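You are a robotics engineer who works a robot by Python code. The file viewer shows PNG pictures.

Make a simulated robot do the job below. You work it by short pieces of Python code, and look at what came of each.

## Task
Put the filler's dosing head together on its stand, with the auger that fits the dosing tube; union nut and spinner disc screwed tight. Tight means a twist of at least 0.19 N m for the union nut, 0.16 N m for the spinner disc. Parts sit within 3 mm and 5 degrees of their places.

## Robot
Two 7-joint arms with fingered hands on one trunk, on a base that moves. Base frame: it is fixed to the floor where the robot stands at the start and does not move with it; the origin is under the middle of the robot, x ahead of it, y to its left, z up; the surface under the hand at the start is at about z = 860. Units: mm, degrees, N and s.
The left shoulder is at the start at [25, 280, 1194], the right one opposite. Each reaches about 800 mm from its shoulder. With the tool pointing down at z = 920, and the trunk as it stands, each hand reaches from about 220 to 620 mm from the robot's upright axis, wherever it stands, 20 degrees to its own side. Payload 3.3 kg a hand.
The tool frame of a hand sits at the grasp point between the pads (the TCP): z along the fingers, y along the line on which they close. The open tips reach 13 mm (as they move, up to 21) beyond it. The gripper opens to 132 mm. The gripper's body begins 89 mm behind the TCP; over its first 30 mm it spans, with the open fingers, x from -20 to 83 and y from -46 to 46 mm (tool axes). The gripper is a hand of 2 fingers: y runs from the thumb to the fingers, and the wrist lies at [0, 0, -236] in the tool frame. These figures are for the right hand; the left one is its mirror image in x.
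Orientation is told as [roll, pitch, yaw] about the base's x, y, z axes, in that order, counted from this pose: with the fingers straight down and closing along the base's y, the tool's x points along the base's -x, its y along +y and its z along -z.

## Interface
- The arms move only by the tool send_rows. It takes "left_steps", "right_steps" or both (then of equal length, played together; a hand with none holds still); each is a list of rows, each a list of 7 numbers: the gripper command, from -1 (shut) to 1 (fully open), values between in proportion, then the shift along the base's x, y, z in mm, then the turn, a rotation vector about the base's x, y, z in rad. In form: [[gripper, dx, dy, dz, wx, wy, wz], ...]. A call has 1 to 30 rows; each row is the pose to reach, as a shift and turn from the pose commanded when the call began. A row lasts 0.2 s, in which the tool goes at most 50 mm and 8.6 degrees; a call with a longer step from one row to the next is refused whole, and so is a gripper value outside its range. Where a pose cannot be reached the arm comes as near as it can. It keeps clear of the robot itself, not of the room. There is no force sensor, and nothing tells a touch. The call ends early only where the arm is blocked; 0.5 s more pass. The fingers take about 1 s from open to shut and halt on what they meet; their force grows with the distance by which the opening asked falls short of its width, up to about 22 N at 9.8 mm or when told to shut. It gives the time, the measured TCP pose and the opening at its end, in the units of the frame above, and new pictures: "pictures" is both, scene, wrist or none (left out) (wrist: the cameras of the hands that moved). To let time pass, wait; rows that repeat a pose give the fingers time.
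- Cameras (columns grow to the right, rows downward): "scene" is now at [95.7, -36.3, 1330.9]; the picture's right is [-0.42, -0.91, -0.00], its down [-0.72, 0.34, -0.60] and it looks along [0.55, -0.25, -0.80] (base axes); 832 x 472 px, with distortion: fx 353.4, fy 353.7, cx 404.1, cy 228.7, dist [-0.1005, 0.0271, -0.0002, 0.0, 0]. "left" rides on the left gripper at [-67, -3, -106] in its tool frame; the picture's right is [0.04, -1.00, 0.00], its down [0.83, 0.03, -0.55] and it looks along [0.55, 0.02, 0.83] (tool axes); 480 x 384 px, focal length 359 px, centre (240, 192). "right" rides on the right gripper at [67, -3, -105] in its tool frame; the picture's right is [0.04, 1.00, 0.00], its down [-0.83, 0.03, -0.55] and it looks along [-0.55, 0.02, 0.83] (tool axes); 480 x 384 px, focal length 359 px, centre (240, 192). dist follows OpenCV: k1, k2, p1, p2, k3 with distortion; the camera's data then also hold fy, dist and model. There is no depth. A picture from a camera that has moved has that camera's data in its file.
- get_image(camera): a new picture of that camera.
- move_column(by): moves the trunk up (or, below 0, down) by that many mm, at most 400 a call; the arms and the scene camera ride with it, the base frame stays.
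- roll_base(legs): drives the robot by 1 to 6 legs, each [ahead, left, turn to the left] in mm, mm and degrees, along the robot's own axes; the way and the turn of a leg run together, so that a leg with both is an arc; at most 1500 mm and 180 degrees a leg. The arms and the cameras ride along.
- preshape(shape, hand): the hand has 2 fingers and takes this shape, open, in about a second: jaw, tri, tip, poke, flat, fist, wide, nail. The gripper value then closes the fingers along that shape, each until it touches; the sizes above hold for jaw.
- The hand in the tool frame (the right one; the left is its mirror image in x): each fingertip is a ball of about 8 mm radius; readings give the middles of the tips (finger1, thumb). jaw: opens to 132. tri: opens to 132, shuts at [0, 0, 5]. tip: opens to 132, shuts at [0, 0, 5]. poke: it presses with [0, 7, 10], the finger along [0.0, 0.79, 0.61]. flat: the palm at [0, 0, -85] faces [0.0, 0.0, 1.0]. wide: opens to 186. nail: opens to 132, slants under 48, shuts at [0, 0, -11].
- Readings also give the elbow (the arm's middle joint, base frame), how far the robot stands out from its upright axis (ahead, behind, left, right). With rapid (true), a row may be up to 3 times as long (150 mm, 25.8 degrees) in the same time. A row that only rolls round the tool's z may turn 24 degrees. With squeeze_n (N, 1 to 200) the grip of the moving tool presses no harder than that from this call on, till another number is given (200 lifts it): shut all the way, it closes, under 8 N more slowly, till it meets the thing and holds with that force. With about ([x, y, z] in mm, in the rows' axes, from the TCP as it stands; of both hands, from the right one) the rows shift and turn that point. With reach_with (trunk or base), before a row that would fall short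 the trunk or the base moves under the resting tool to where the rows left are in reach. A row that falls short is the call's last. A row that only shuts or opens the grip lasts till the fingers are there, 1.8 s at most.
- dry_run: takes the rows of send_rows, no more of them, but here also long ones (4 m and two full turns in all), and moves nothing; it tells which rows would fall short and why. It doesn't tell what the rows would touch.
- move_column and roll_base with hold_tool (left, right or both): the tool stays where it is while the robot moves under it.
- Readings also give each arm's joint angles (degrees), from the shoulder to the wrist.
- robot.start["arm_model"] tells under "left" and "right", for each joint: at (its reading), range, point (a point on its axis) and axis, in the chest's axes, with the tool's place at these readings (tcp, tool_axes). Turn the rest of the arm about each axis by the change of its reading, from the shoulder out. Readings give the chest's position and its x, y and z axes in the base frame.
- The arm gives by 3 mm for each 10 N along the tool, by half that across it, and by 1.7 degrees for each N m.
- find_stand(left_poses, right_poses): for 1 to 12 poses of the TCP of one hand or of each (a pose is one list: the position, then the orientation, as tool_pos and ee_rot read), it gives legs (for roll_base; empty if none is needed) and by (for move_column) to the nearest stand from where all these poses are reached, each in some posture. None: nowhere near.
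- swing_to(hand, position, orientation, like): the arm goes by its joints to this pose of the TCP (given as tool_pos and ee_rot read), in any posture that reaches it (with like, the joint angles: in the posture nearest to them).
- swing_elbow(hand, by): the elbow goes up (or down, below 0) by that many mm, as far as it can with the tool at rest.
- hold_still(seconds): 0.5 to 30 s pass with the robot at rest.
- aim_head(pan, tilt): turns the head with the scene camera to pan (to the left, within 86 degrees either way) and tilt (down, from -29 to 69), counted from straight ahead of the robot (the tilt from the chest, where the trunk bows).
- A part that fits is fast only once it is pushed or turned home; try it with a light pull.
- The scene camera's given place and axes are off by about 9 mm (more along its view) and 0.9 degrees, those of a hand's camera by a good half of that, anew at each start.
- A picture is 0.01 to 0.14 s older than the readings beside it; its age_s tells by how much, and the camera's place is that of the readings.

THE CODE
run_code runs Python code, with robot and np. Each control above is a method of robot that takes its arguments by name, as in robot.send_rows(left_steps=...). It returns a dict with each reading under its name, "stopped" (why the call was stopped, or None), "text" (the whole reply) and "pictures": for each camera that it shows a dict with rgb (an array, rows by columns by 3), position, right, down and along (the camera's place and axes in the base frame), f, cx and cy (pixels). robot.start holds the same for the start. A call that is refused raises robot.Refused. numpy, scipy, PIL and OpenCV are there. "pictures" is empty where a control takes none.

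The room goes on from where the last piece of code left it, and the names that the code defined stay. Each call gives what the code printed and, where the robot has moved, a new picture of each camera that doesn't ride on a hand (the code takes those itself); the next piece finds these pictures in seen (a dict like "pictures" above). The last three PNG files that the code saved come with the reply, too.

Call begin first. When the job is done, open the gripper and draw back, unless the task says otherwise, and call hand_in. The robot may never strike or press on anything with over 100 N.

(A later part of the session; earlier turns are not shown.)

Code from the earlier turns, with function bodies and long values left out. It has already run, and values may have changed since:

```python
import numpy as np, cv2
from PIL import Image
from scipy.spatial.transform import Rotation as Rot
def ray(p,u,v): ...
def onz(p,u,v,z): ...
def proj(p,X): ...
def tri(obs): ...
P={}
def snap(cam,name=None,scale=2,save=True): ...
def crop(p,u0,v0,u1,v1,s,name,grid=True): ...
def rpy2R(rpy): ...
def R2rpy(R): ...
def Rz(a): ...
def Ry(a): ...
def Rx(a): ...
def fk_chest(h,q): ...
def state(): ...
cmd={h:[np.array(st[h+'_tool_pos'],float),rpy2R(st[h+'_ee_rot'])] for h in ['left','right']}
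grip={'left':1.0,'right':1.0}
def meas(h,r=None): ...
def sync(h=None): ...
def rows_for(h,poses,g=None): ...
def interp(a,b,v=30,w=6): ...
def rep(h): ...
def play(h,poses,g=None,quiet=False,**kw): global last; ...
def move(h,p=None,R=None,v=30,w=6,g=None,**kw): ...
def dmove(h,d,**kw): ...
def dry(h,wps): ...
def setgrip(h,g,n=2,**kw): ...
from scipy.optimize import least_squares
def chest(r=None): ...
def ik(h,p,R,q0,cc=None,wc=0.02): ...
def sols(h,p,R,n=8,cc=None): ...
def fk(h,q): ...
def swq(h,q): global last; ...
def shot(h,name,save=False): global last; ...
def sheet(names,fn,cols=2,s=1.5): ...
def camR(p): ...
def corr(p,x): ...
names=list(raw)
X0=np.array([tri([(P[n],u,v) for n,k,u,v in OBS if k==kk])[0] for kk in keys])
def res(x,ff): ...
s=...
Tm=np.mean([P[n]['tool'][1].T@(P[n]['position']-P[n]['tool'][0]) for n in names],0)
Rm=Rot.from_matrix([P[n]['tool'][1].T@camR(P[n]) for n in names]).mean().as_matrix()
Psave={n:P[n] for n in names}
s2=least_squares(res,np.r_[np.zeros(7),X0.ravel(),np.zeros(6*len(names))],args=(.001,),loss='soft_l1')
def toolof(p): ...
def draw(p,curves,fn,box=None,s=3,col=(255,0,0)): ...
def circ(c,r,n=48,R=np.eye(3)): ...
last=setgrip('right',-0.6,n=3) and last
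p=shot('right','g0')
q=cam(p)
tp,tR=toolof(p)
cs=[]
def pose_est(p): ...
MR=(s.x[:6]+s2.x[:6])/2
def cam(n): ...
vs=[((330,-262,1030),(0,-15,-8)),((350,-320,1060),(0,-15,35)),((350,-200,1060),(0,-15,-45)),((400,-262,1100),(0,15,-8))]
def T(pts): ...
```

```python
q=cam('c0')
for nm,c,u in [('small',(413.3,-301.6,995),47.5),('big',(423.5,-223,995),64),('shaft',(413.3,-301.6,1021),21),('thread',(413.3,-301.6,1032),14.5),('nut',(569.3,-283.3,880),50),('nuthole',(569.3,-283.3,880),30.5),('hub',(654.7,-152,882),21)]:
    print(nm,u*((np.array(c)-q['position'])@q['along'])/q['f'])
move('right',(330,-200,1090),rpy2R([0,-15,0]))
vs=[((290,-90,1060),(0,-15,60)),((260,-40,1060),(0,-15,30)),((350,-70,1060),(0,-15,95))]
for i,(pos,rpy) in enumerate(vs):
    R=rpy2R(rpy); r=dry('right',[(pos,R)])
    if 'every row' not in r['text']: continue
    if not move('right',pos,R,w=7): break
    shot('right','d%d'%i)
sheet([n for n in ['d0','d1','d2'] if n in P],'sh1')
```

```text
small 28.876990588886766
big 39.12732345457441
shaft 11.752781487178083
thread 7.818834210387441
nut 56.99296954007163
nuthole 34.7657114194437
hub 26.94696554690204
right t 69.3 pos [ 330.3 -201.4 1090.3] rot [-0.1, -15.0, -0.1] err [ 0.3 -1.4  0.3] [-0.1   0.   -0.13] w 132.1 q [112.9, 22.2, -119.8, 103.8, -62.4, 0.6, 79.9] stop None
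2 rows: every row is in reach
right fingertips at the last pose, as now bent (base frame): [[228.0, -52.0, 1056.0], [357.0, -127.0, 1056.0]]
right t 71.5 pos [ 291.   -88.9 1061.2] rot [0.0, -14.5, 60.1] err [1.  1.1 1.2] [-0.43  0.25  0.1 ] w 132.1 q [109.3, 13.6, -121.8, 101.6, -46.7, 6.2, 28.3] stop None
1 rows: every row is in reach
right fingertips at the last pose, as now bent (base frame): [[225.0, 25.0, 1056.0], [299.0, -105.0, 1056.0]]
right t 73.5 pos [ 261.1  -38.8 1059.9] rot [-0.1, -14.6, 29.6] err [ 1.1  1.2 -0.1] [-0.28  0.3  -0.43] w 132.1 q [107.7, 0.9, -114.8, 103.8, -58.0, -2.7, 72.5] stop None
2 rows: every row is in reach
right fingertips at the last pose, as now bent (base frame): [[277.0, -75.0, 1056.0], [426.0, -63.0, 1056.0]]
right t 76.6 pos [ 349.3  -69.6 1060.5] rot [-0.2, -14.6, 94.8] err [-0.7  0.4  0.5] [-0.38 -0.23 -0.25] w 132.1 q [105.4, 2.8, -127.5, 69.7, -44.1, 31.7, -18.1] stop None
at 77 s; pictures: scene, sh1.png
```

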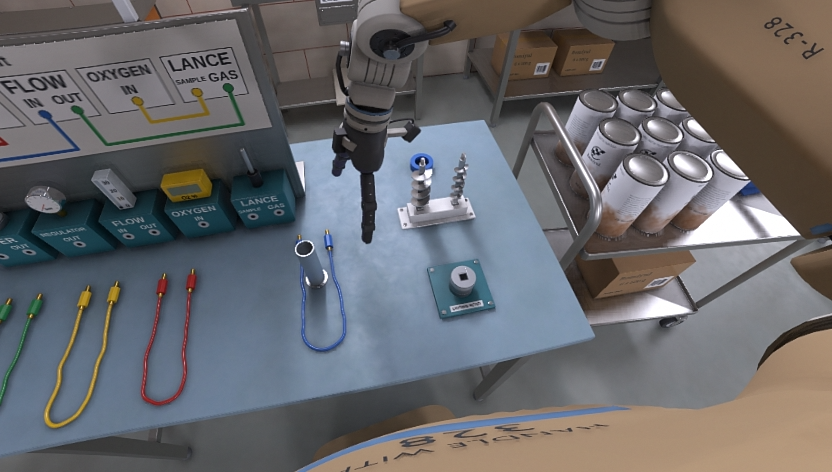

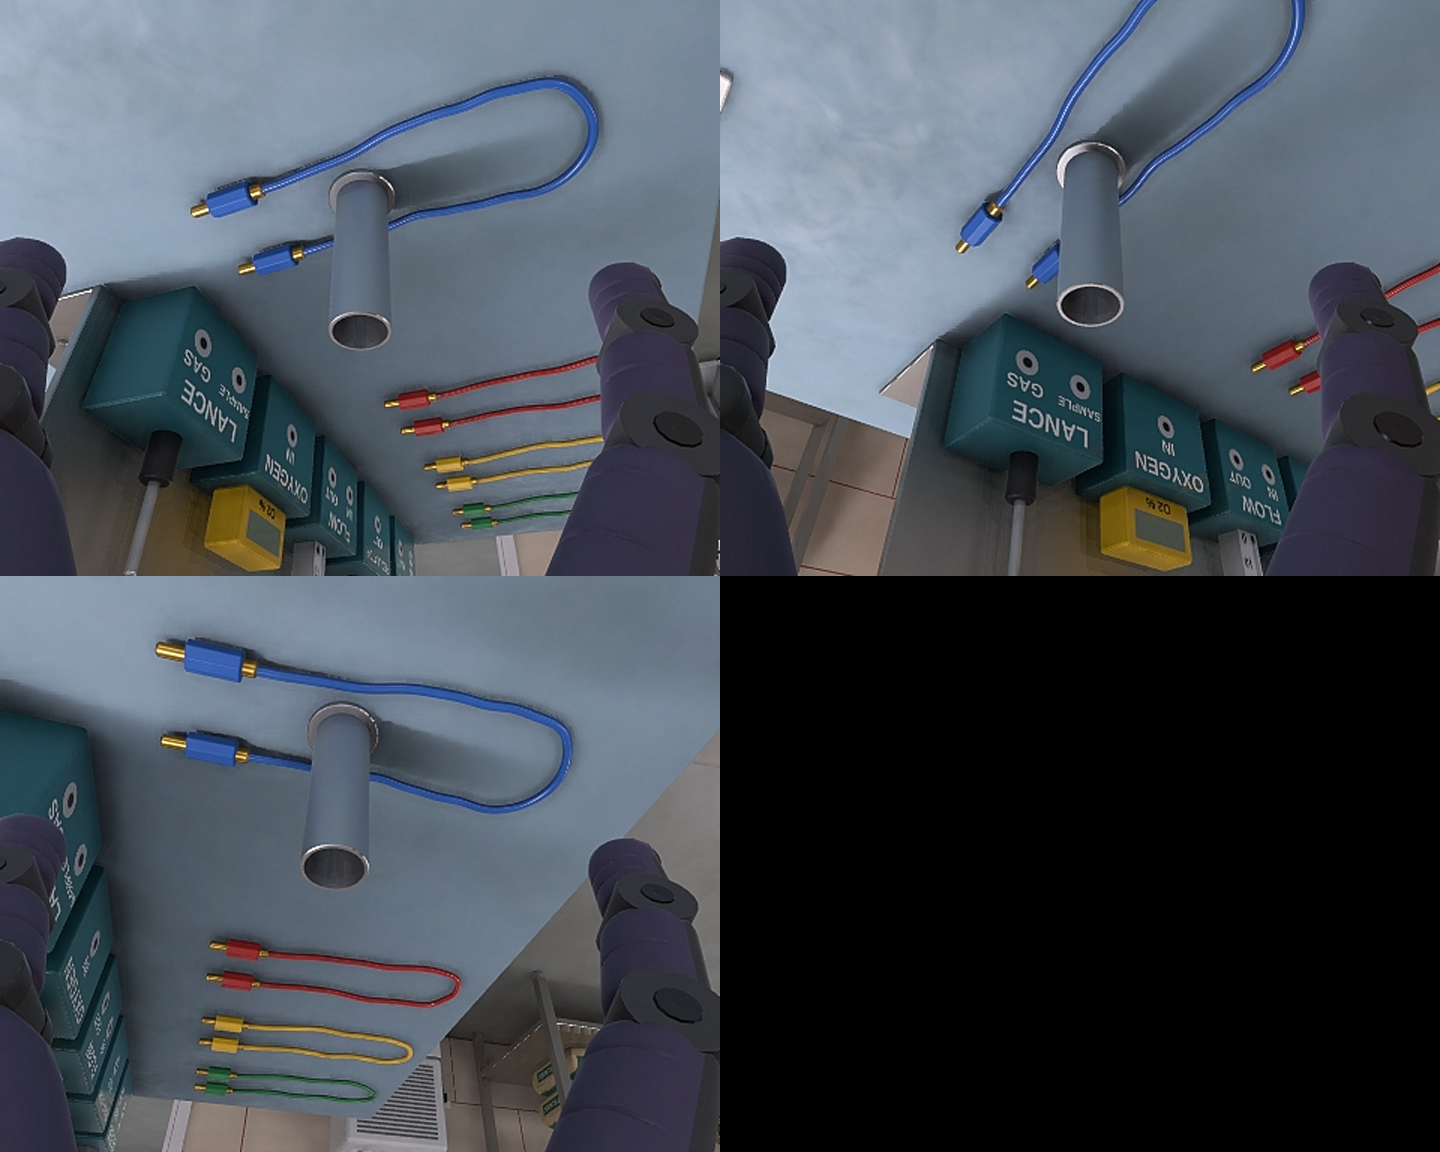

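```python
def T(pts,s=1.5):
    out=[]
    for n,(x,y) in pts.items(): out.append((cam(n),((x%(480*s))+.5)/s-.5,((y%(384*s))+.5)/s-.5))
    return tri(out)
tt,e=T(dict(d0=(359,331),d1=(1090.5,305),d2=(335.5,866.5)));print(tt,e)
ims=[]
for n in ['d0','d1','d2']:
    q=cam(n); u,v=proj(q,tt-[0,0,55])[0].astype(int)
    ims.append(draw(q,[circ(tt,17,24),circ(tt,15,24),circ([tt[0],tt[1],864],22,24)],None,(u-35,v-70,u+35,v+80),7))
Image.fromarray(np.hstack(ims)).save('x0.png')
```

```text
[343.6  26.4 974.3] [0.7 0.5 1.1]
at 77 s; pictures: x0.png
```

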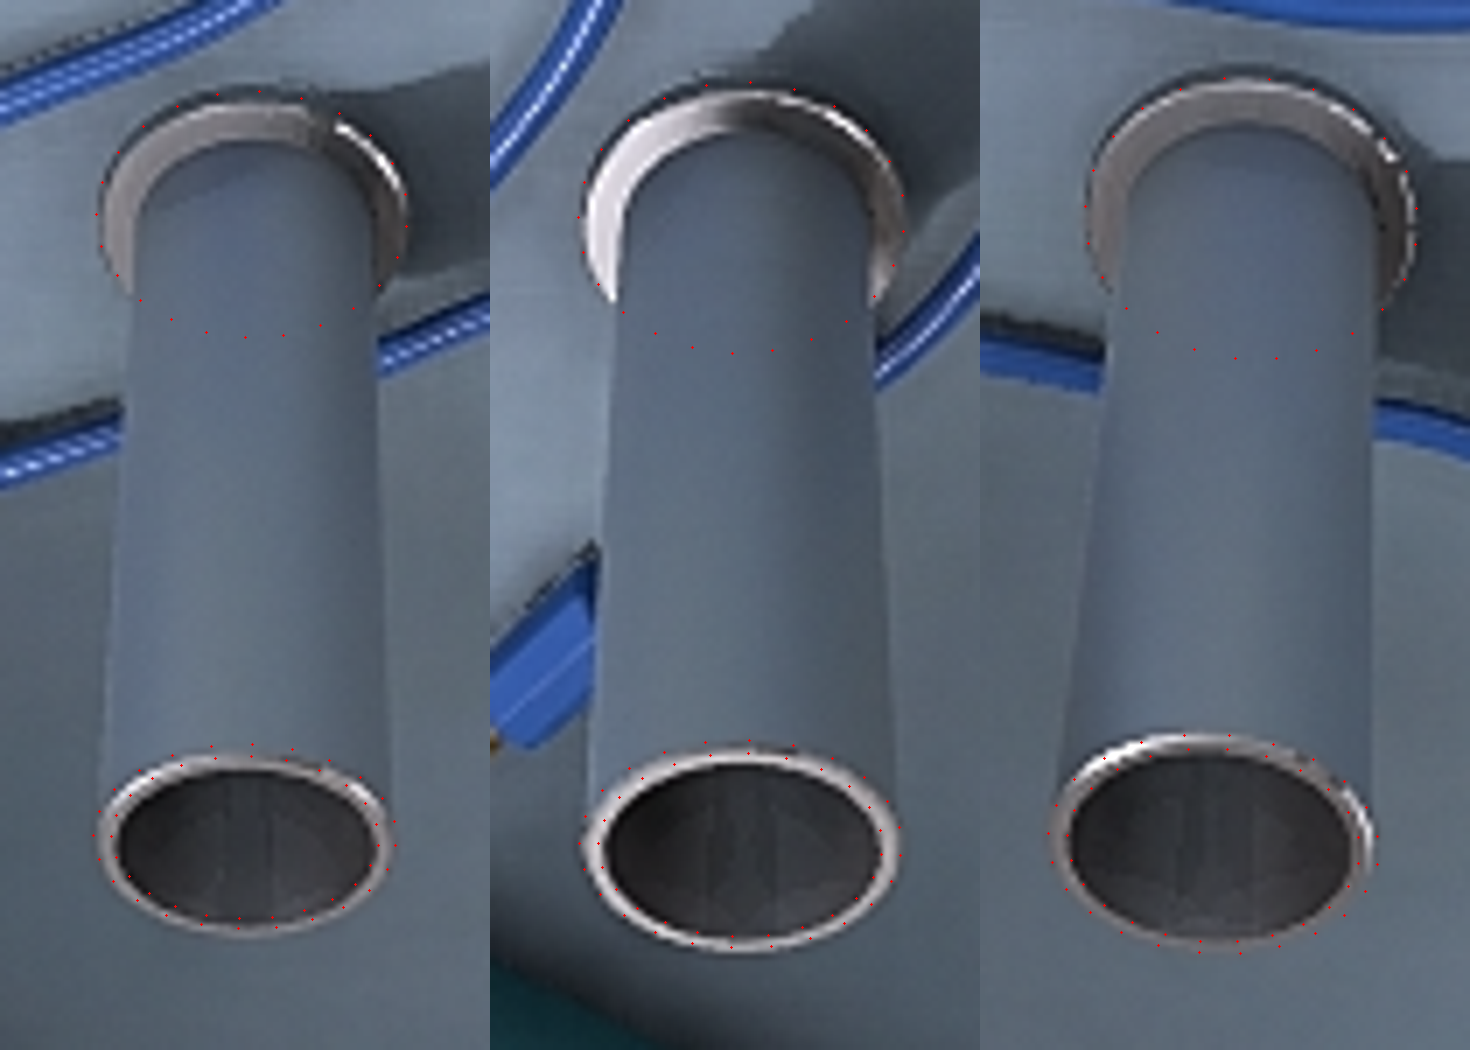

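```python
def gw(w): return w/66.0-1
move('right',(340,-180,1110),rpy2R([0,-10,30]),w=7)
RA=rpy2R([0,0,-8])
move('right',(412.8,-301.4,1100),RA,g=gw(40),w=7)
move('right',(412.8,-301.4,1055),RA,v=15)
p=shot('right','e0'); print(pose_est(p)[0].round(1),R2rpy(pose_est(p)[1]).round(2))
A=np.array([413.3,-301.6,0])
draw(cam(p),[circ(A+[0,0,1036],3.2,16),circ(A+[0,0,1021.8],6,16)],'x0',s=2)
```

```text
right t 79.6 pos [ 342.2 -179.4 1110.9] rot [-0.2, -9.9, 29.7] err [2.2 0.6 0.9] [-0.22 -0.01 -0.33] w 132.1 q [112.1, 21.1, -115.8, 92.3, -64.0, 12.9, 42.2] stop None
right t 82.0 pos [ 414.9 -300.6 1103.4] rot [0.0, 0.3, -8.1] err [2.1 0.8 3.4] [ 0.04  0.3  -0.1 ] w 39.7 q [102.8, 5.8, -139.2, 32.7, -72.7, 46.6, 36.6] stop None
right t 83.7 pos [ 414.3 -301.2 1056.8] rot [0.0, 0.3, -8.1] err [1.5 0.2 1.8] [ 0.04  0.3  -0.1 ] w 40.5 q [97.2, 7.0, -135.4, 32.1, -69.5, 40.9, 38.0] stop None
[ 413.3 -301.2 1056.1] [-0.03  0.32 -8.1 ]
at 84 s; pictures: scene, x0.png
```

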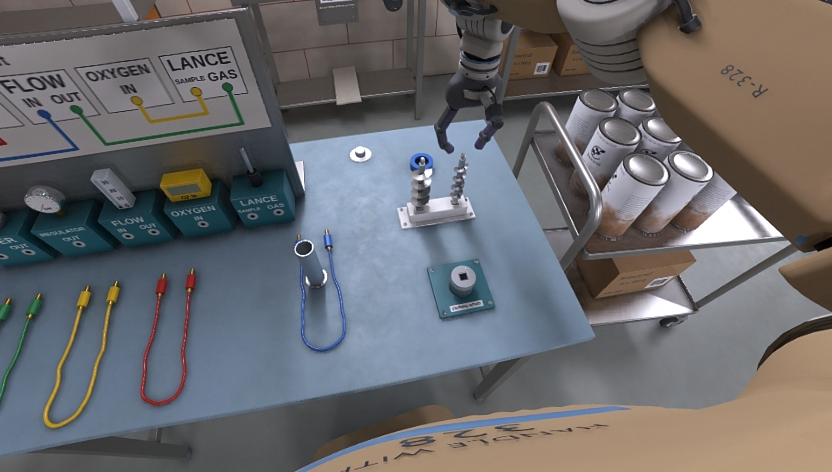

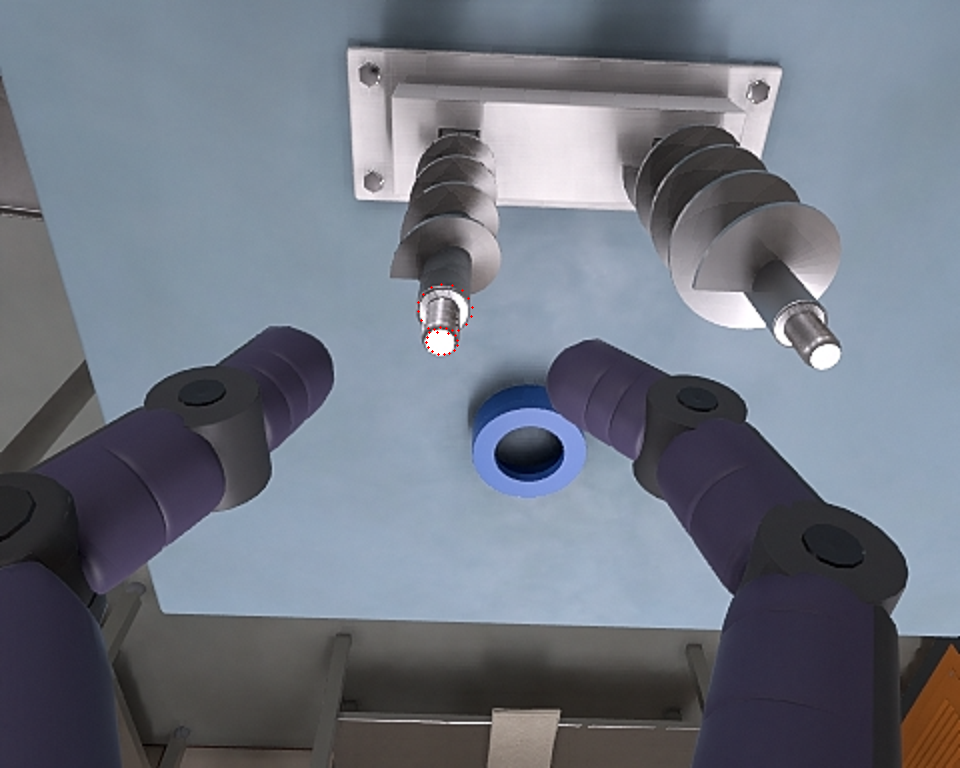

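```python
move('right',(413.2,-301.7,1017.5),RA,v=10,g=gw(28))
p=shot('right','e1'); print(pose_est(p)[0].round(1),last['right_fingertips'])
a=draw(cam(p),[circ(A+[0,0,1036],3.2,16),circ(A+[0,0,1021.8],6,16)],None,(130,20,330,300),3)
setgrip('right',-1,n=3,squeeze_n=18)
p=shot('right','e2'); print(pose_est(p)[0].round(1),last['right_fingertips'])
b=draw(cam(p),[circ(A+[0,0,1036],3.2,16),circ(A+[0,0,1021.8],6,16)],None,(130,20,330,300),3)
Image.fromarray(np.hstack([a,b])).save('x0.png')
```

```text
right t 85.5 pos [ 414.3 -301.7 1019.1] rot [-0.1, 0.4, -8.1] err [1.1 0.  1.6] [-0.04  0.41 -0.1 ] w 27.1 q [92.0, 5.7, -137.7, 28.6, -64.7, 41.5, 39.8] stop None
[ 414.2 -301.4 1019.1] [[-0.6, 22.4, 4.7], [-0.4, -22.6, 4.8]]
right t 87.5 pos [ 414.5 -301.7 1019.4] rot [-0.3, 0.4, -8.1] err [1.3 0.  1.9] [-0.24  0.44 -0.1 ] w 7.5 q [91.9, 5.4, -138.4, 28.2, -64.4, 42.1, 40.0] stop None
[ 413.7 -301.9 1019.1] [[-0.1, 12.1, 4.7], [-0.7, -11.3, 3.7]]
at 88 s; pictures: scene, x0.png
```

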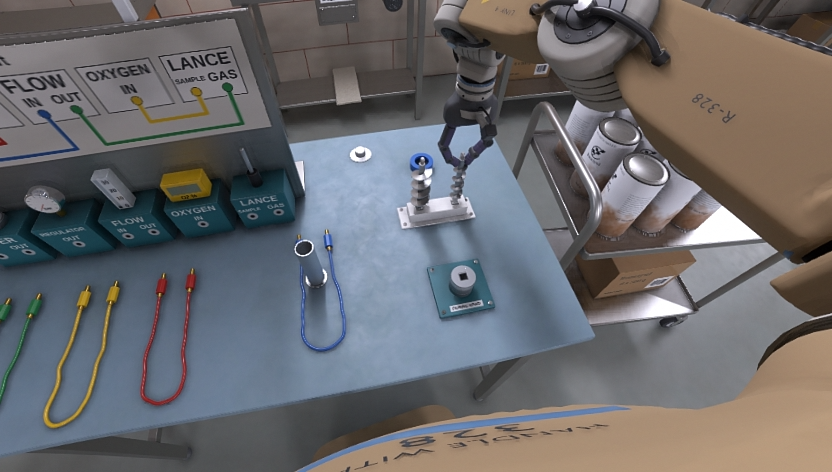

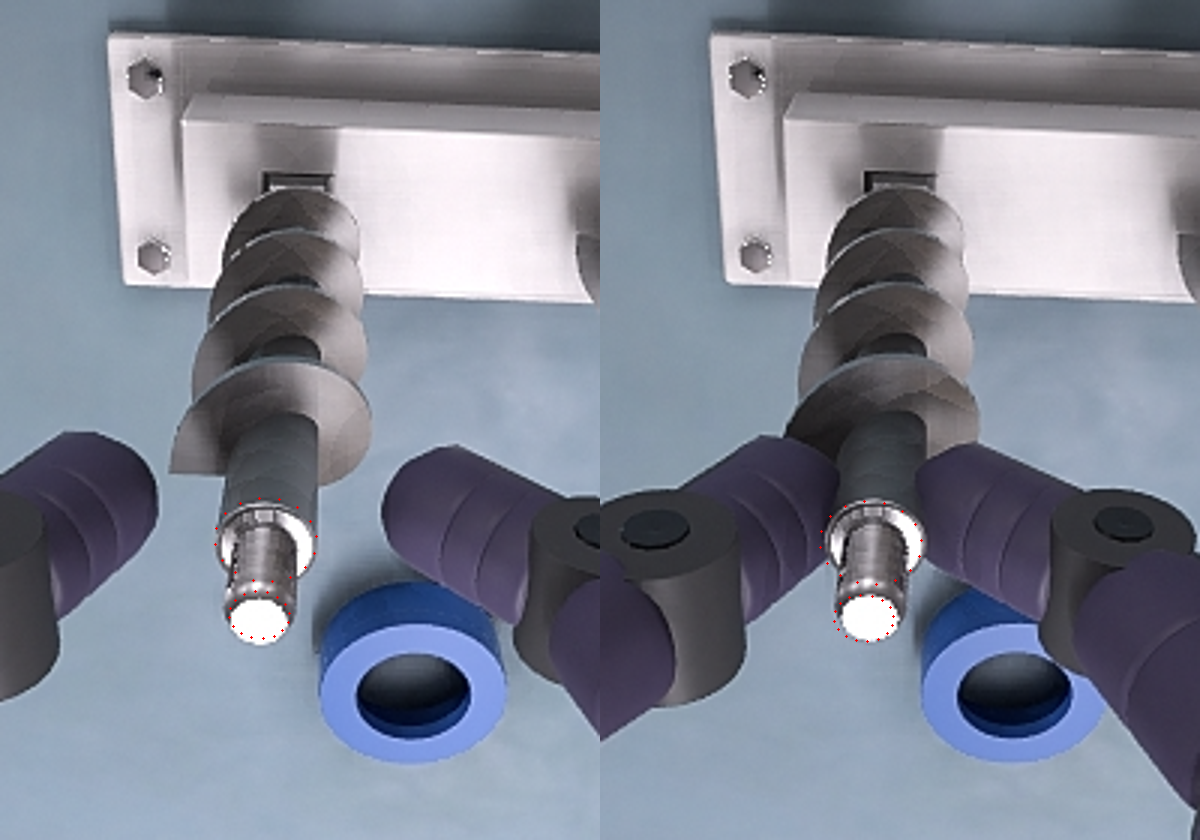

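```python
dmove('right',(0,0,10),v=4)
p=shot('right','e3')
dmove('right',(0,0,35),v=5)
p=shot('right','e4')
ims=[draw(cam(n),[],None,(130,20,330,300),3) for n in ['e3','e4']]
Image.fromarray(np.hstack(ims)).save('x0.png')
s_=snap('scene',save=False); crop(s_,390,110,510,240,7,'x1')
```

```text
right t 89.1 pos [ 415.  -302.3 1029. ] rot [-0.1, 0.4, -8.0] err [ 1.8 -0.6  1.5] [-0.04  0.41  0.  ] w 0.1 q [93.5, 6.2, -136.7, 29.6, -66.1, 41.0, 39.0] stop None
right t 91.5 pos [ 413.9 -302.8 1064.6] rot [-0.1, 0.4, -8.1] err [ 0.7 -1.1  2.1] [-0.04  0.41 -0.1 ] w 0.1 q [98.1, 7.0, -135.7, 32.3, -70.2, 41.5, 37.6] stop None
at 92 s; pictures: scene, x0.png, x1.png
```

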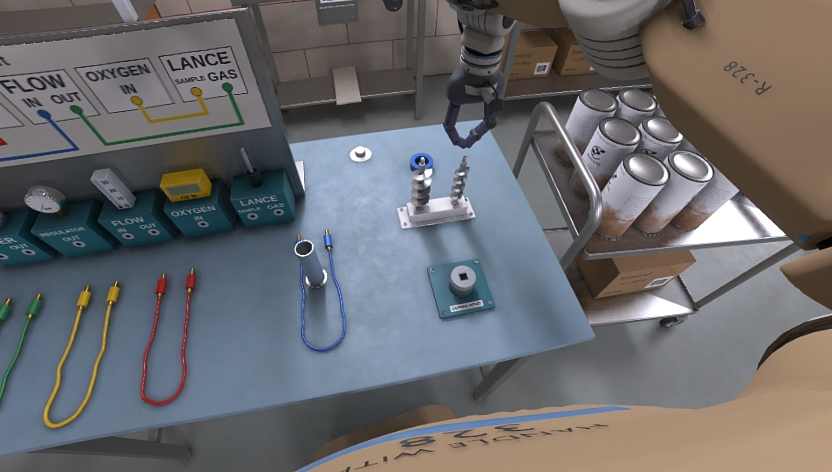

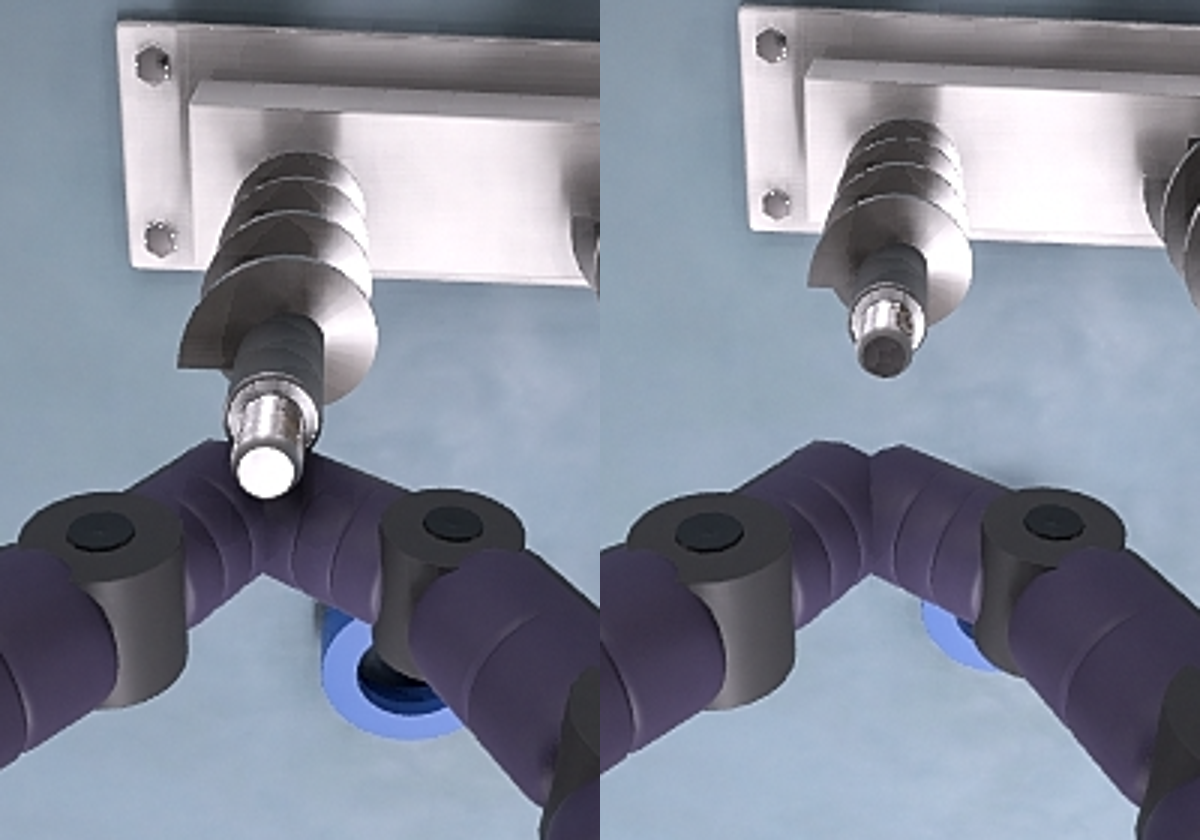

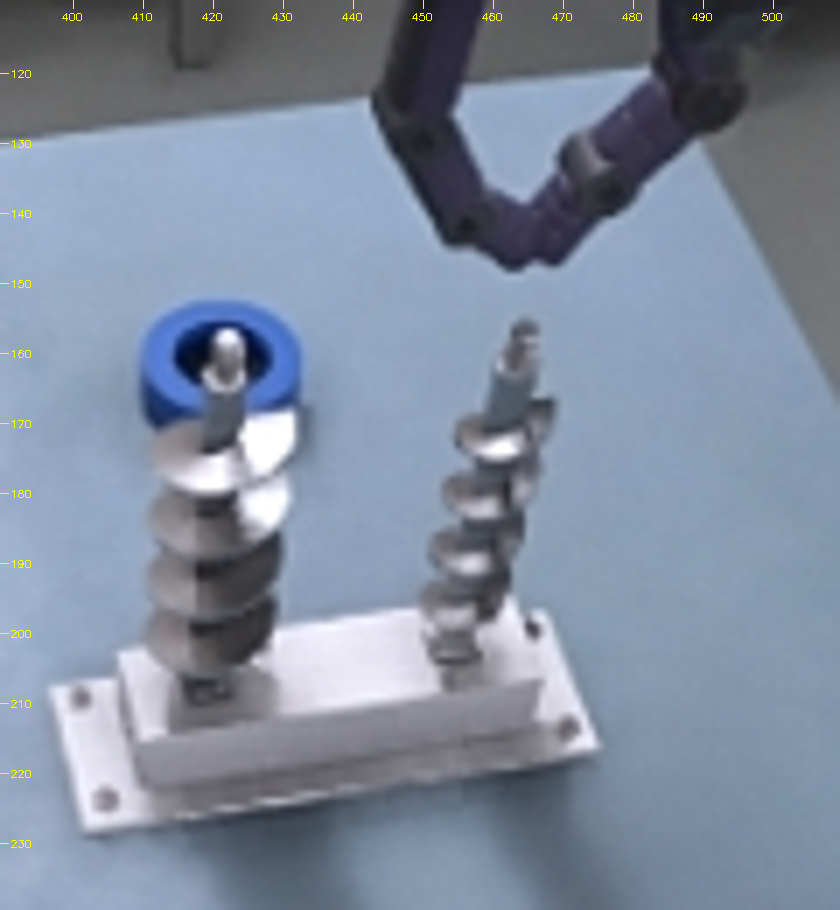

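```python
move('right',(350,-300,1075),rpy2R([0,-15,-8]),g=gw(80))
shot('right','f0')
move('right',(375,-360,1060),rpy2R([0,-25,60]))
shot('right','f1')
sheet(['f0','f1'],'sh1',s=2)
```

```text
right t 93.6 pos [ 349.2 -302.2 1075.6] rot [-0.1, -14.8, -8.1] err [-0.8 -2.2  0.6] [-0.07  0.21 -0.13] w 79.3 q [103.0, 38.4, -109.8, 97.4, -71.1, -5.2, 66.5] stop None
right t 97.7 pos [ 376.  -360.7 1060.9] rot [-0.1, -24.9, 59.7] err [ 1.  -0.7  0.9] [-0.13 -0.03 -0.34] w 79.3 q [101.6, 50.6, -119.8, 76.1, -48.7, 24.7, -26.9] stop None
at 98 s; pictures: scene, sh1.png
```

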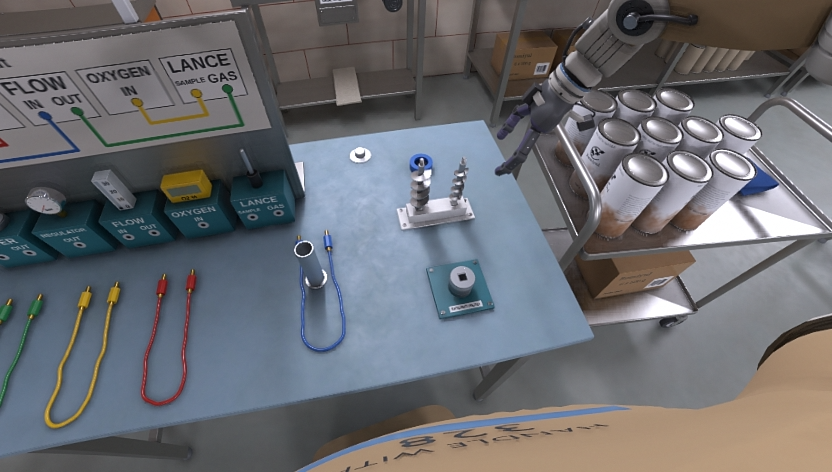

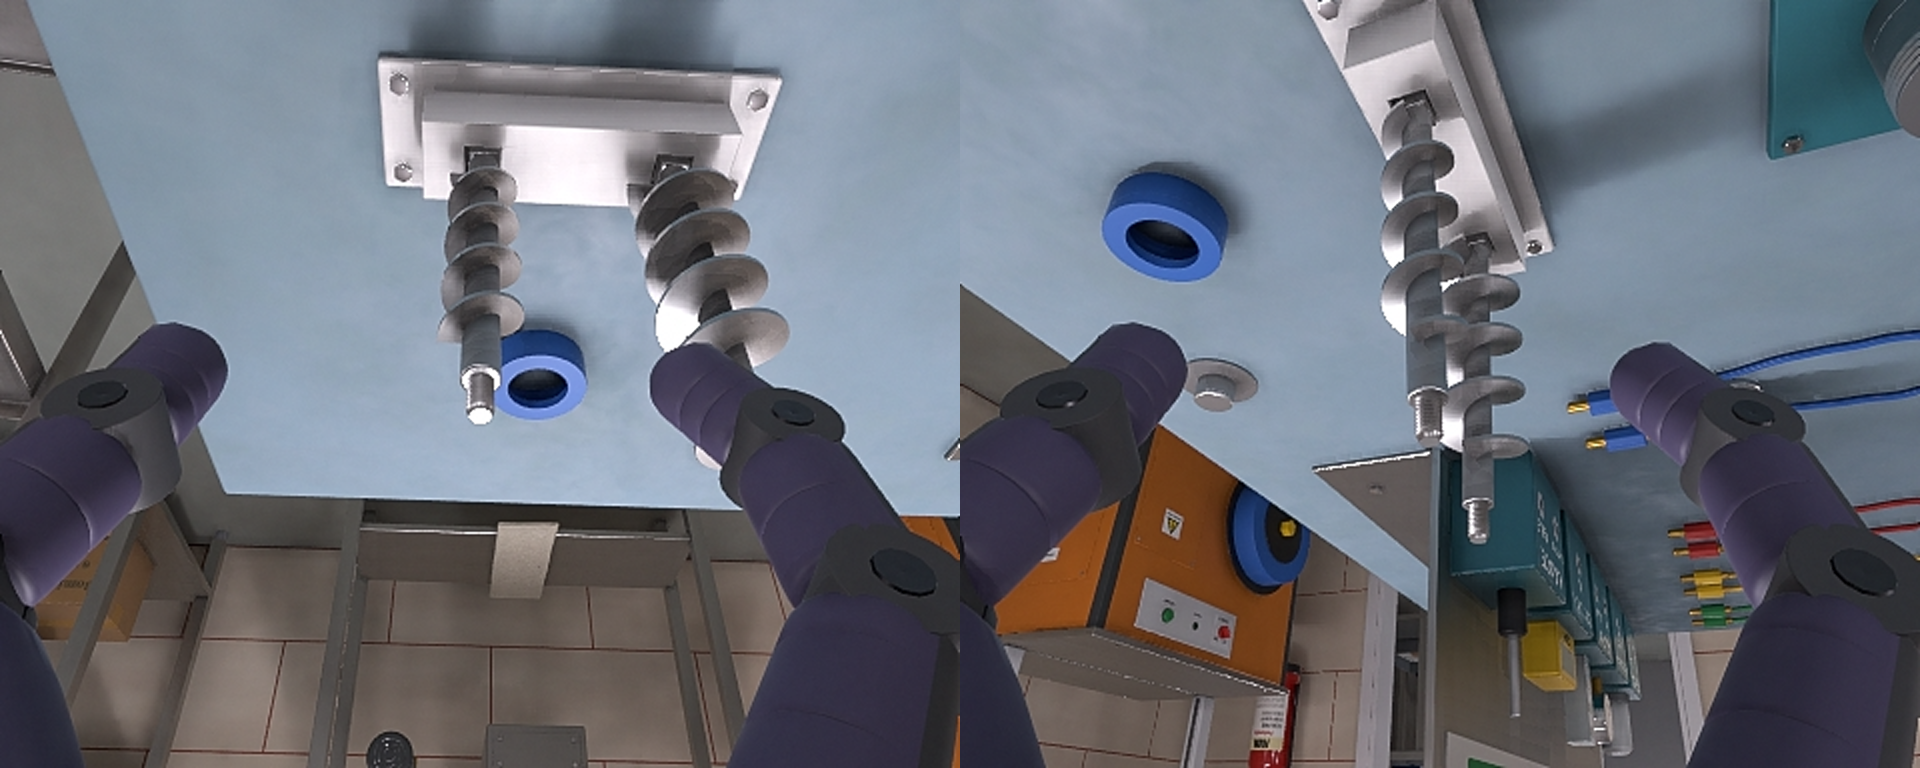

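```python
print('tip',T(dict(f0=(480,416),f1=(1430,437)),2),'shoulder',T(dict(f0=(481,379),f1=(1427,399)),2),'foot',T(dict(f0=(483,162),f1=(1412,107)),2))
print('e3 tip at z1036',onz(cam('e3'),130+266/3,20+472/3,1036), 'e4',onz(cam('e4'),130+284/3,20+355/3,1036))
crop(P['f1'],190,30,290,240,5,'x0')
crop(P['e4'],140,140,310,290,6,'x1')
s_=snap('scene',save=False); crop(s_,480,80,580,190,8,'x2')
```

```text
tip (array([ 402.3, -299.8, 1036.3]), array([0.6, 0.6])) shoulder (array([ 403.2, -299.6, 1022.9]), array([0.2, 0.2])) foot (array([ 413.5, -301.2,  889.9]), array([0., 0.]))
e3 tip at z1036 [ 401.66182694 -300.48770194 1036.        ] e4 [ 402.53421244 -299.95458879 1036.        ]
at 98 s; pictures: x0.png, x1.png, x2.png
```

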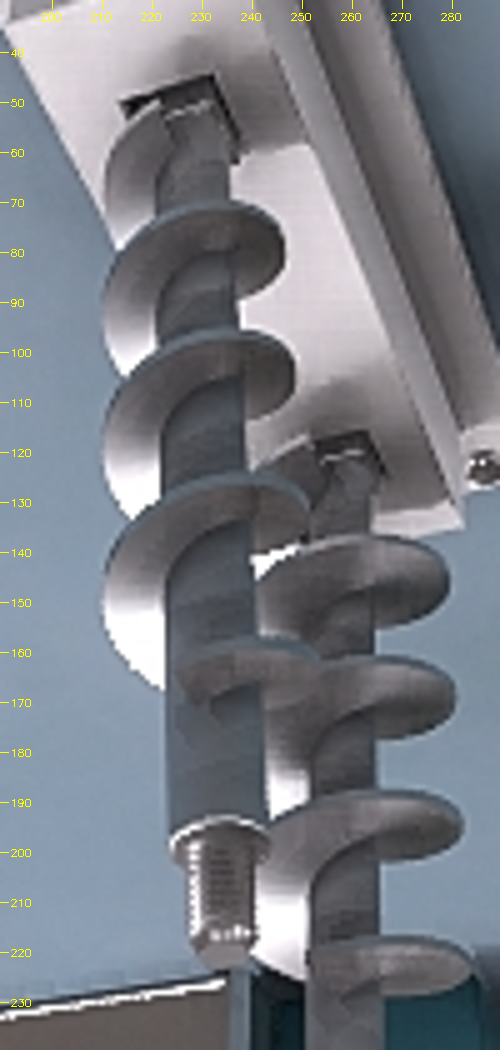

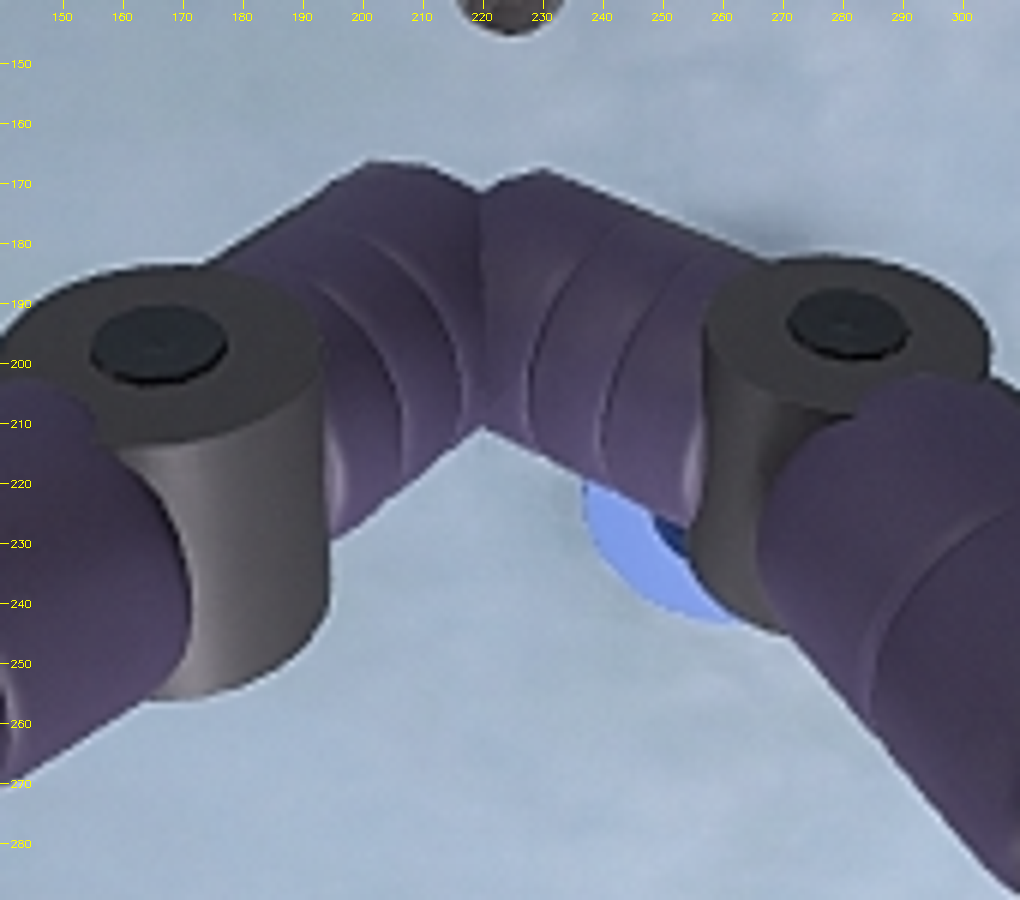

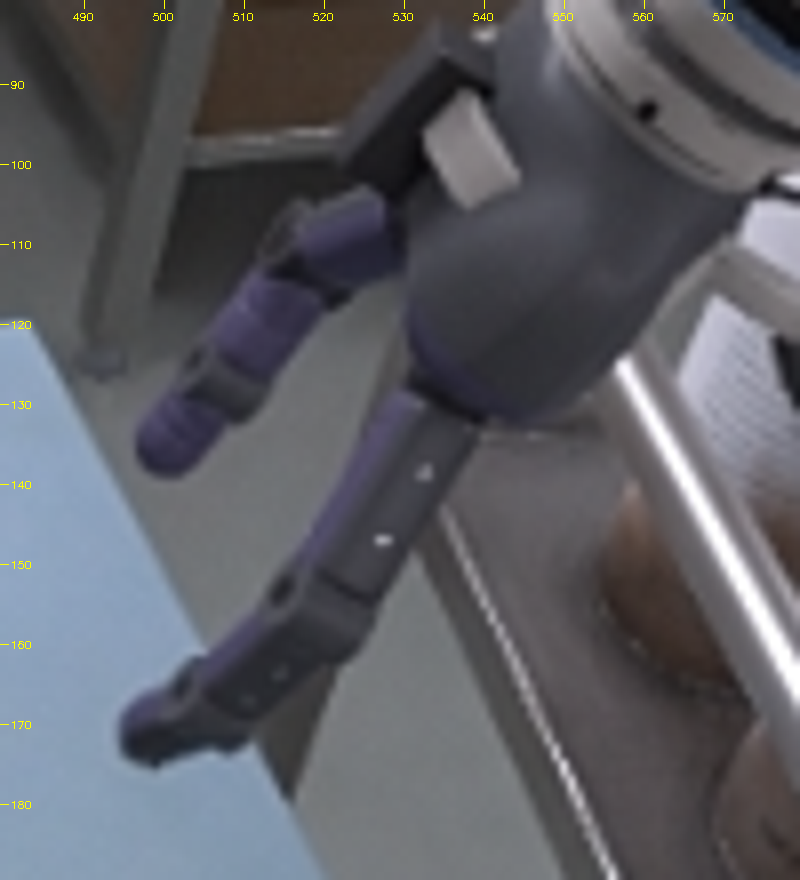

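```python
move('right',(300,-300,1200),rpy2R([0,-10,20]),w=7)
r=dry('right',[((170,-170,1320),rpy2R([0,15,-30]))])
if 'every row' in r['text']:
    move('right',(170,-170,1320),rpy2R([0,15,-30]),g=gw(10))
    last=robot.aim_head(pan=-35,tilt=35)
    ims=[]
    for shp in ['jaw','nail']:
        if shp=='nail':
            last=robot.preshape(shape='nail',hand='right'); setgrip('right',gw(10),n=4)
        p=shot('right','k'+shp); print(last['right_fingertips'],last['right_gripper_width'])
        s_=snap('scene',save=False); u,v=proj(s_,cmd['right'][0])[0].astype(int)
        ims.append(np.vstack([draw(s_,[],None,(u-70,v-90,u+70,v+40),5),draw(cam(p),[],None,(150,150,290,270),5)]))
    Image.fromarray(np.hstack(ims)).save('x0.png')
```

```text
right t 100.1 pos [ 301.5 -300.8 1200.9] rot [-0.2, -9.8, 19.5] err [ 1.5 -0.8  0.9] [-0.25  0.12 -0.53] w 79.3 q [128.6, 41.3, -116.5, 104.8, -75.4, 20.6, 42.2] stop None
2 rows: every row is in reach
right fingertips at the last pose, as now bent (base frame): [[194.0, -128.0, 1315.0], [145.0, -212.0, 1316.0]]
right t 103.2 pos [ 171.2 -172.3 1319. ] rot [-0.3, 15.1, -30.1] err [ 1.2 -2.3 -1. ] [-0.2   0.23 -0.02] w 8.5 q [147.4, 22.0, -116.5, 102.5, -70.8, 64.8, 109.5] stop None
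[[0.5, 13.1, 6.2], [0.5, -12.9, 4.4]] 8.5
right t 109.2 pos [ 171.6 -172.1 1319.1] rot [-0.3, 15.1, -30.1] err [ 1.6 -2.1 -0.9] [-0.2   0.23 -0.02] w 9.1 q [147.4, 21.9, -116.6, 102.3, -70.8, 64.9, 109.4] stop None
[[0.3, 13.2, -11.2], [0.4, -12.2, -11.3]] 9.2
at 110 s; pictures: scene, x0.png
```

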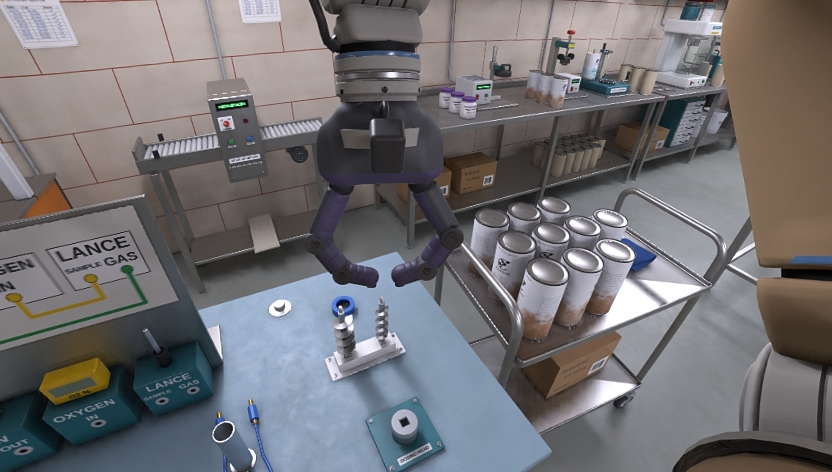

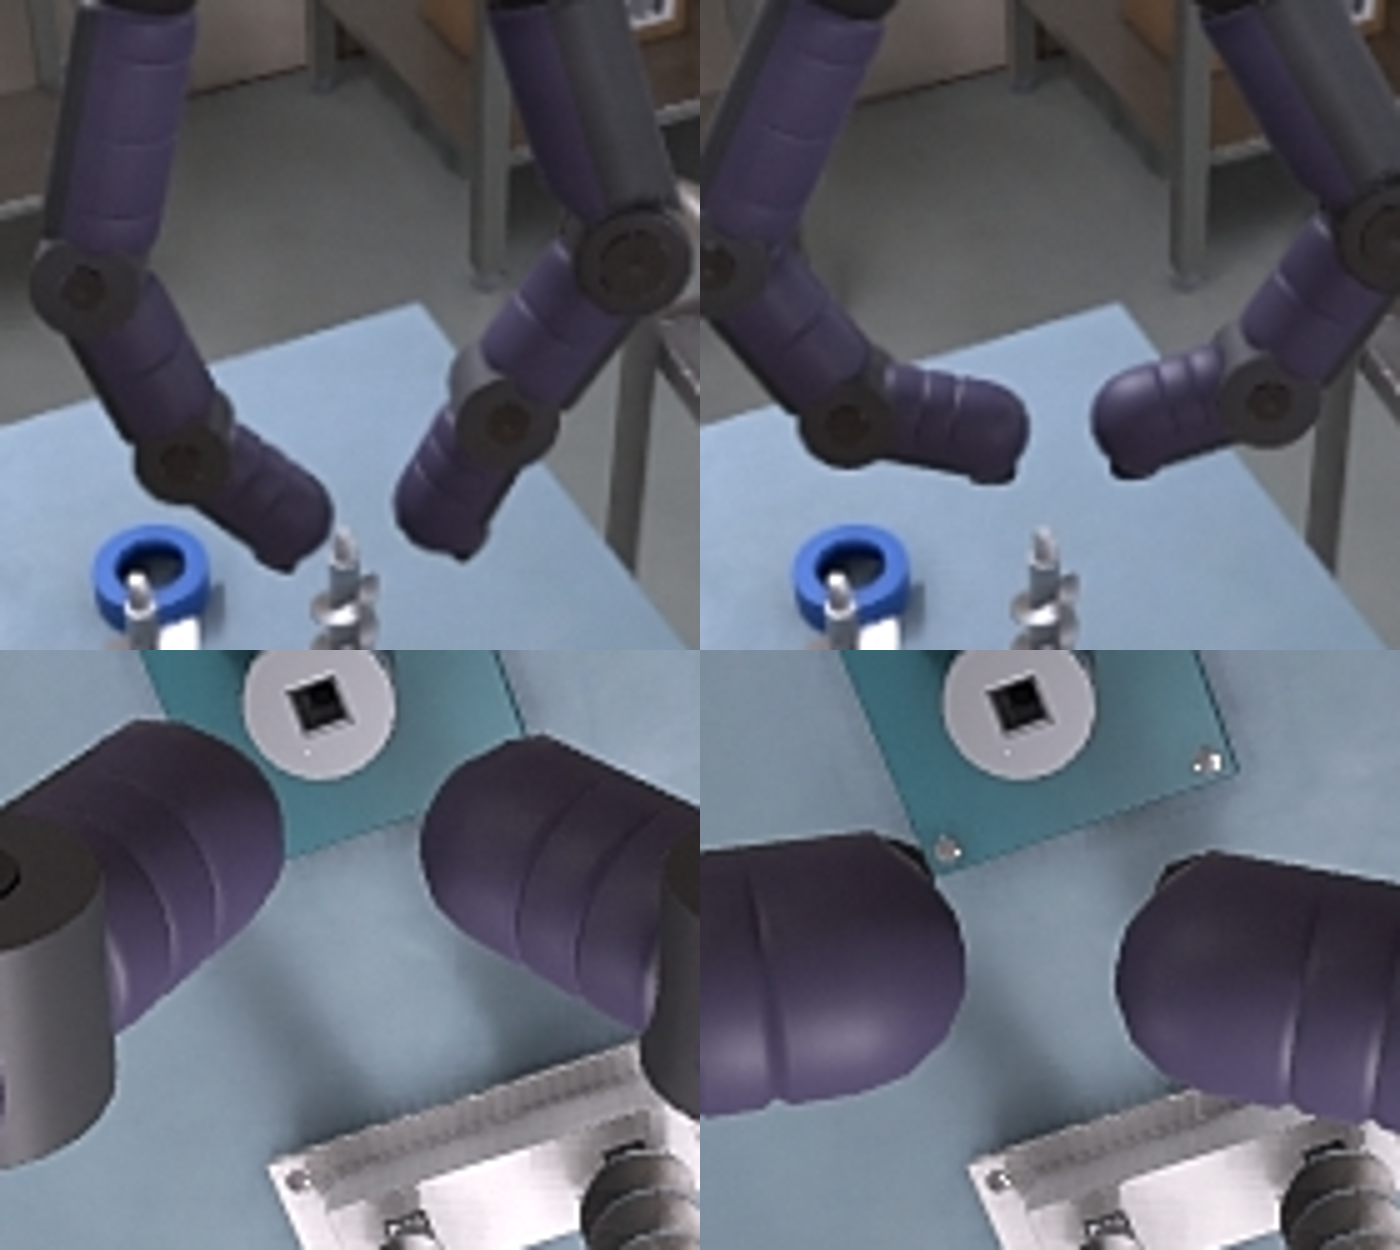

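```python
last=robot.preshape(shape='jaw',hand='right'); grip['right']=gw(50)
last=robot.aim_head(pan=-25,tilt=48)
RB=rpy2R([0,0,82])
r=dry('right',[((300,-280,1180),rpy2R([0,0,20])),((413,-301.5,1080),RB),((413,-301.5,1017),RB)])
if 'every row' in r['text']:
    move('right',(300,-280,1180),rpy2R([0,0,20]),w=7)
    move('right',(412.6,-301.5,1080),RB,w=7)
    move('right',(412.6,-301.5,1055),RB,v=12)
    p=shot('right','e5'); print(pose_est(p)[0].round(1),R2rpy(pose_est(p)[1]).round(2),last['right_fingertips'])
    draw(cam(p),[circ([402.3,-299.8,1036],3.2,16),circ([403.3,-299.9,1021.8],6,16)],'x0',s=2)
```

```text
5 rows: every row is in reach
right fingertips at the last pose, as now bent (base frame): [[341.0, -291.0, 1013.0], [487.0, -312.0, 1013.0]]
right t 114.0 pos [ 300.5 -281.  1180.2] rot [-0.1, 0.2, 19.9] err [ 0.5 -1.   0.2] [-0.16  0.15 -0.1 ] w 49.4 q [129.8, 27.2, -130.2, 95.6, -67.3, 32.5, 42.5] stop None
right t 116.3 pos [ 415.3 -300.4 1079.2] rot [0.0, 0.2, 82.0] err [ 2.7  1.1 -0.8] [-0.2   0.03 -0.  ] w 49.9 q [103.8, 8.4, -142.4, 42.6, -61.7, 44.9, -42.6] stop None
right t 117.7 pos [ 415.2 -300.2 1054.8] rot [-0.1, 0.2, 81.7] err [ 2.6  1.3 -0.2] [-0.21 -0.07 -0.3 ] w 49.9 q [100.8, 8.9, -141.3, 42.3, -59.9, 42.2, -41.4] stop None
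[ 414.6 -300.  1054.8] [-7.000e-02  2.100e-01  8.171e+01] [[0.2, 32.6, 5.5], [0.1, -34.0, 4.2]]
at 118 s; pictures: scene, x0.png
```

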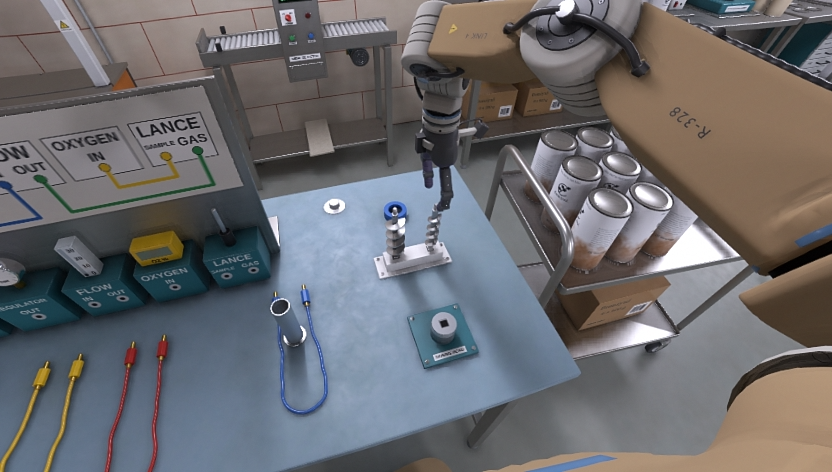

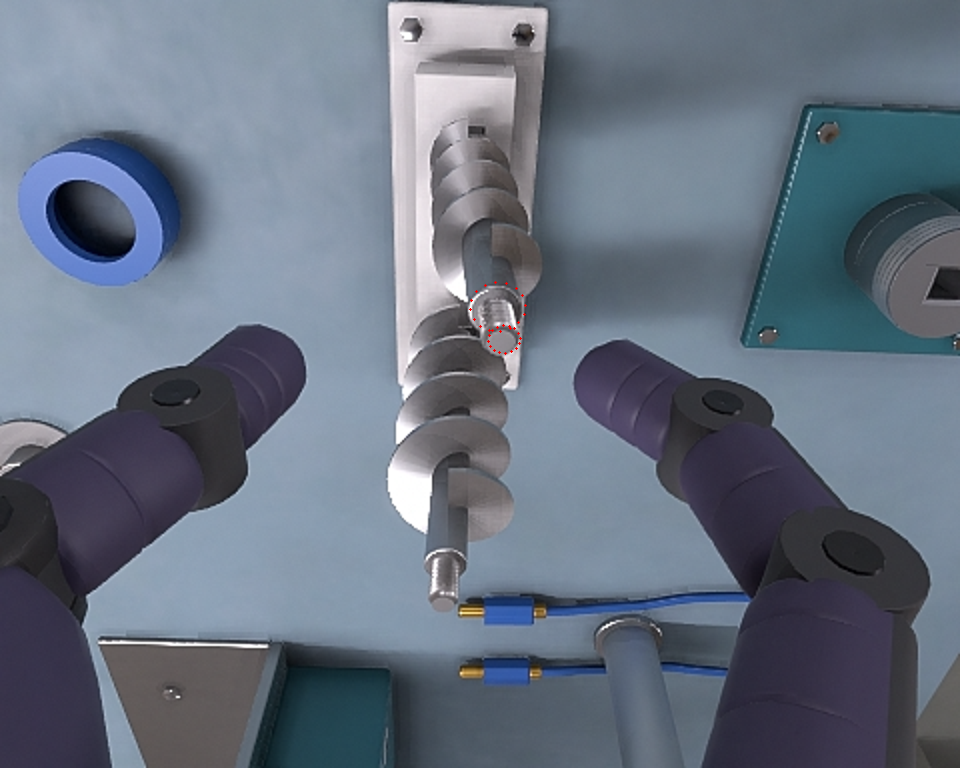

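```python
def est(h='right'):
    return pose_est(shot(h,'tmp'))
def settle(target,n=2,tol=0.5,axes=(1,1,1),h='right'):
    for i in range(n):
        p,R=est(h); e=(np.array(target)-p)*axes
        if np.linalg.norm(e)<tol: break
        dmove(h,e,quiet=True)
    p,R=est(h); print('at',p.round(1),R2rpy(R).round(2),'cmd',cmd[h][0].round(1)); return p,R
move('right',(411,-302.9,1018),RB,v=10)
settle((413.0,-301.4,1018))
ims=[]
def look(n,box=(150,30,310,270),s=3,curves=None):
    p=shot('right',n); print(n,last['time_s'],pose_est(p)[0].round(1),'w',last['right_gripper_width'],last['right_fingertips'])
    return draw(cam(p),curves if curves is not None else [circ(A+[0,0,1036],3.2,16),circ(A+[0,0,1021.8],6,16)],None,box,s)
ims.append(look('e6'))
setgrip('right',gw(26),n=3,squeeze_n=5,quiet=True); ims.append(look('e7'))
setgrip('right',gw(16),n=3,quiet=True); ims.append(look('e8'))
Image.fromarray(np.hstack(ims)).save('x0.png')
```

```text
right t 119.6 pos [ 413.8 -301.7 1017.1] rot [-0.1, 0.2, 81.7] err [ 2.8  1.2 -0.9] [-0.21 -0.07 -0.3 ] w 49.9 q [94.2, 8.3, -138.6, 37.0, -59.7, 39.0, -43.9] stop None
at [ 412.7 -302.2 1018.3] [-0.09  0.25 81.76] cmd [ 411.  -302.1 1018.2]
e6 122.7 [ 412.7 -302.1 1018.3] w 49.9 [[0.2, 32.6, 5.5], [0.1, -34.0, 4.2]]
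e7 124.9 [ 412.7 -302.1 1018.3] w 26.1 [[-0.3, 21.3, 4.8], [0.3, -21.6, 5.5]]
e8 126.8 [ 412.7 -302.1 1018.3] w 15.1 [[-0.1, 16.2, 4.3], [-1.0, -17.6, 4.3]]
at 127 s; pictures: scene, x0.png
```

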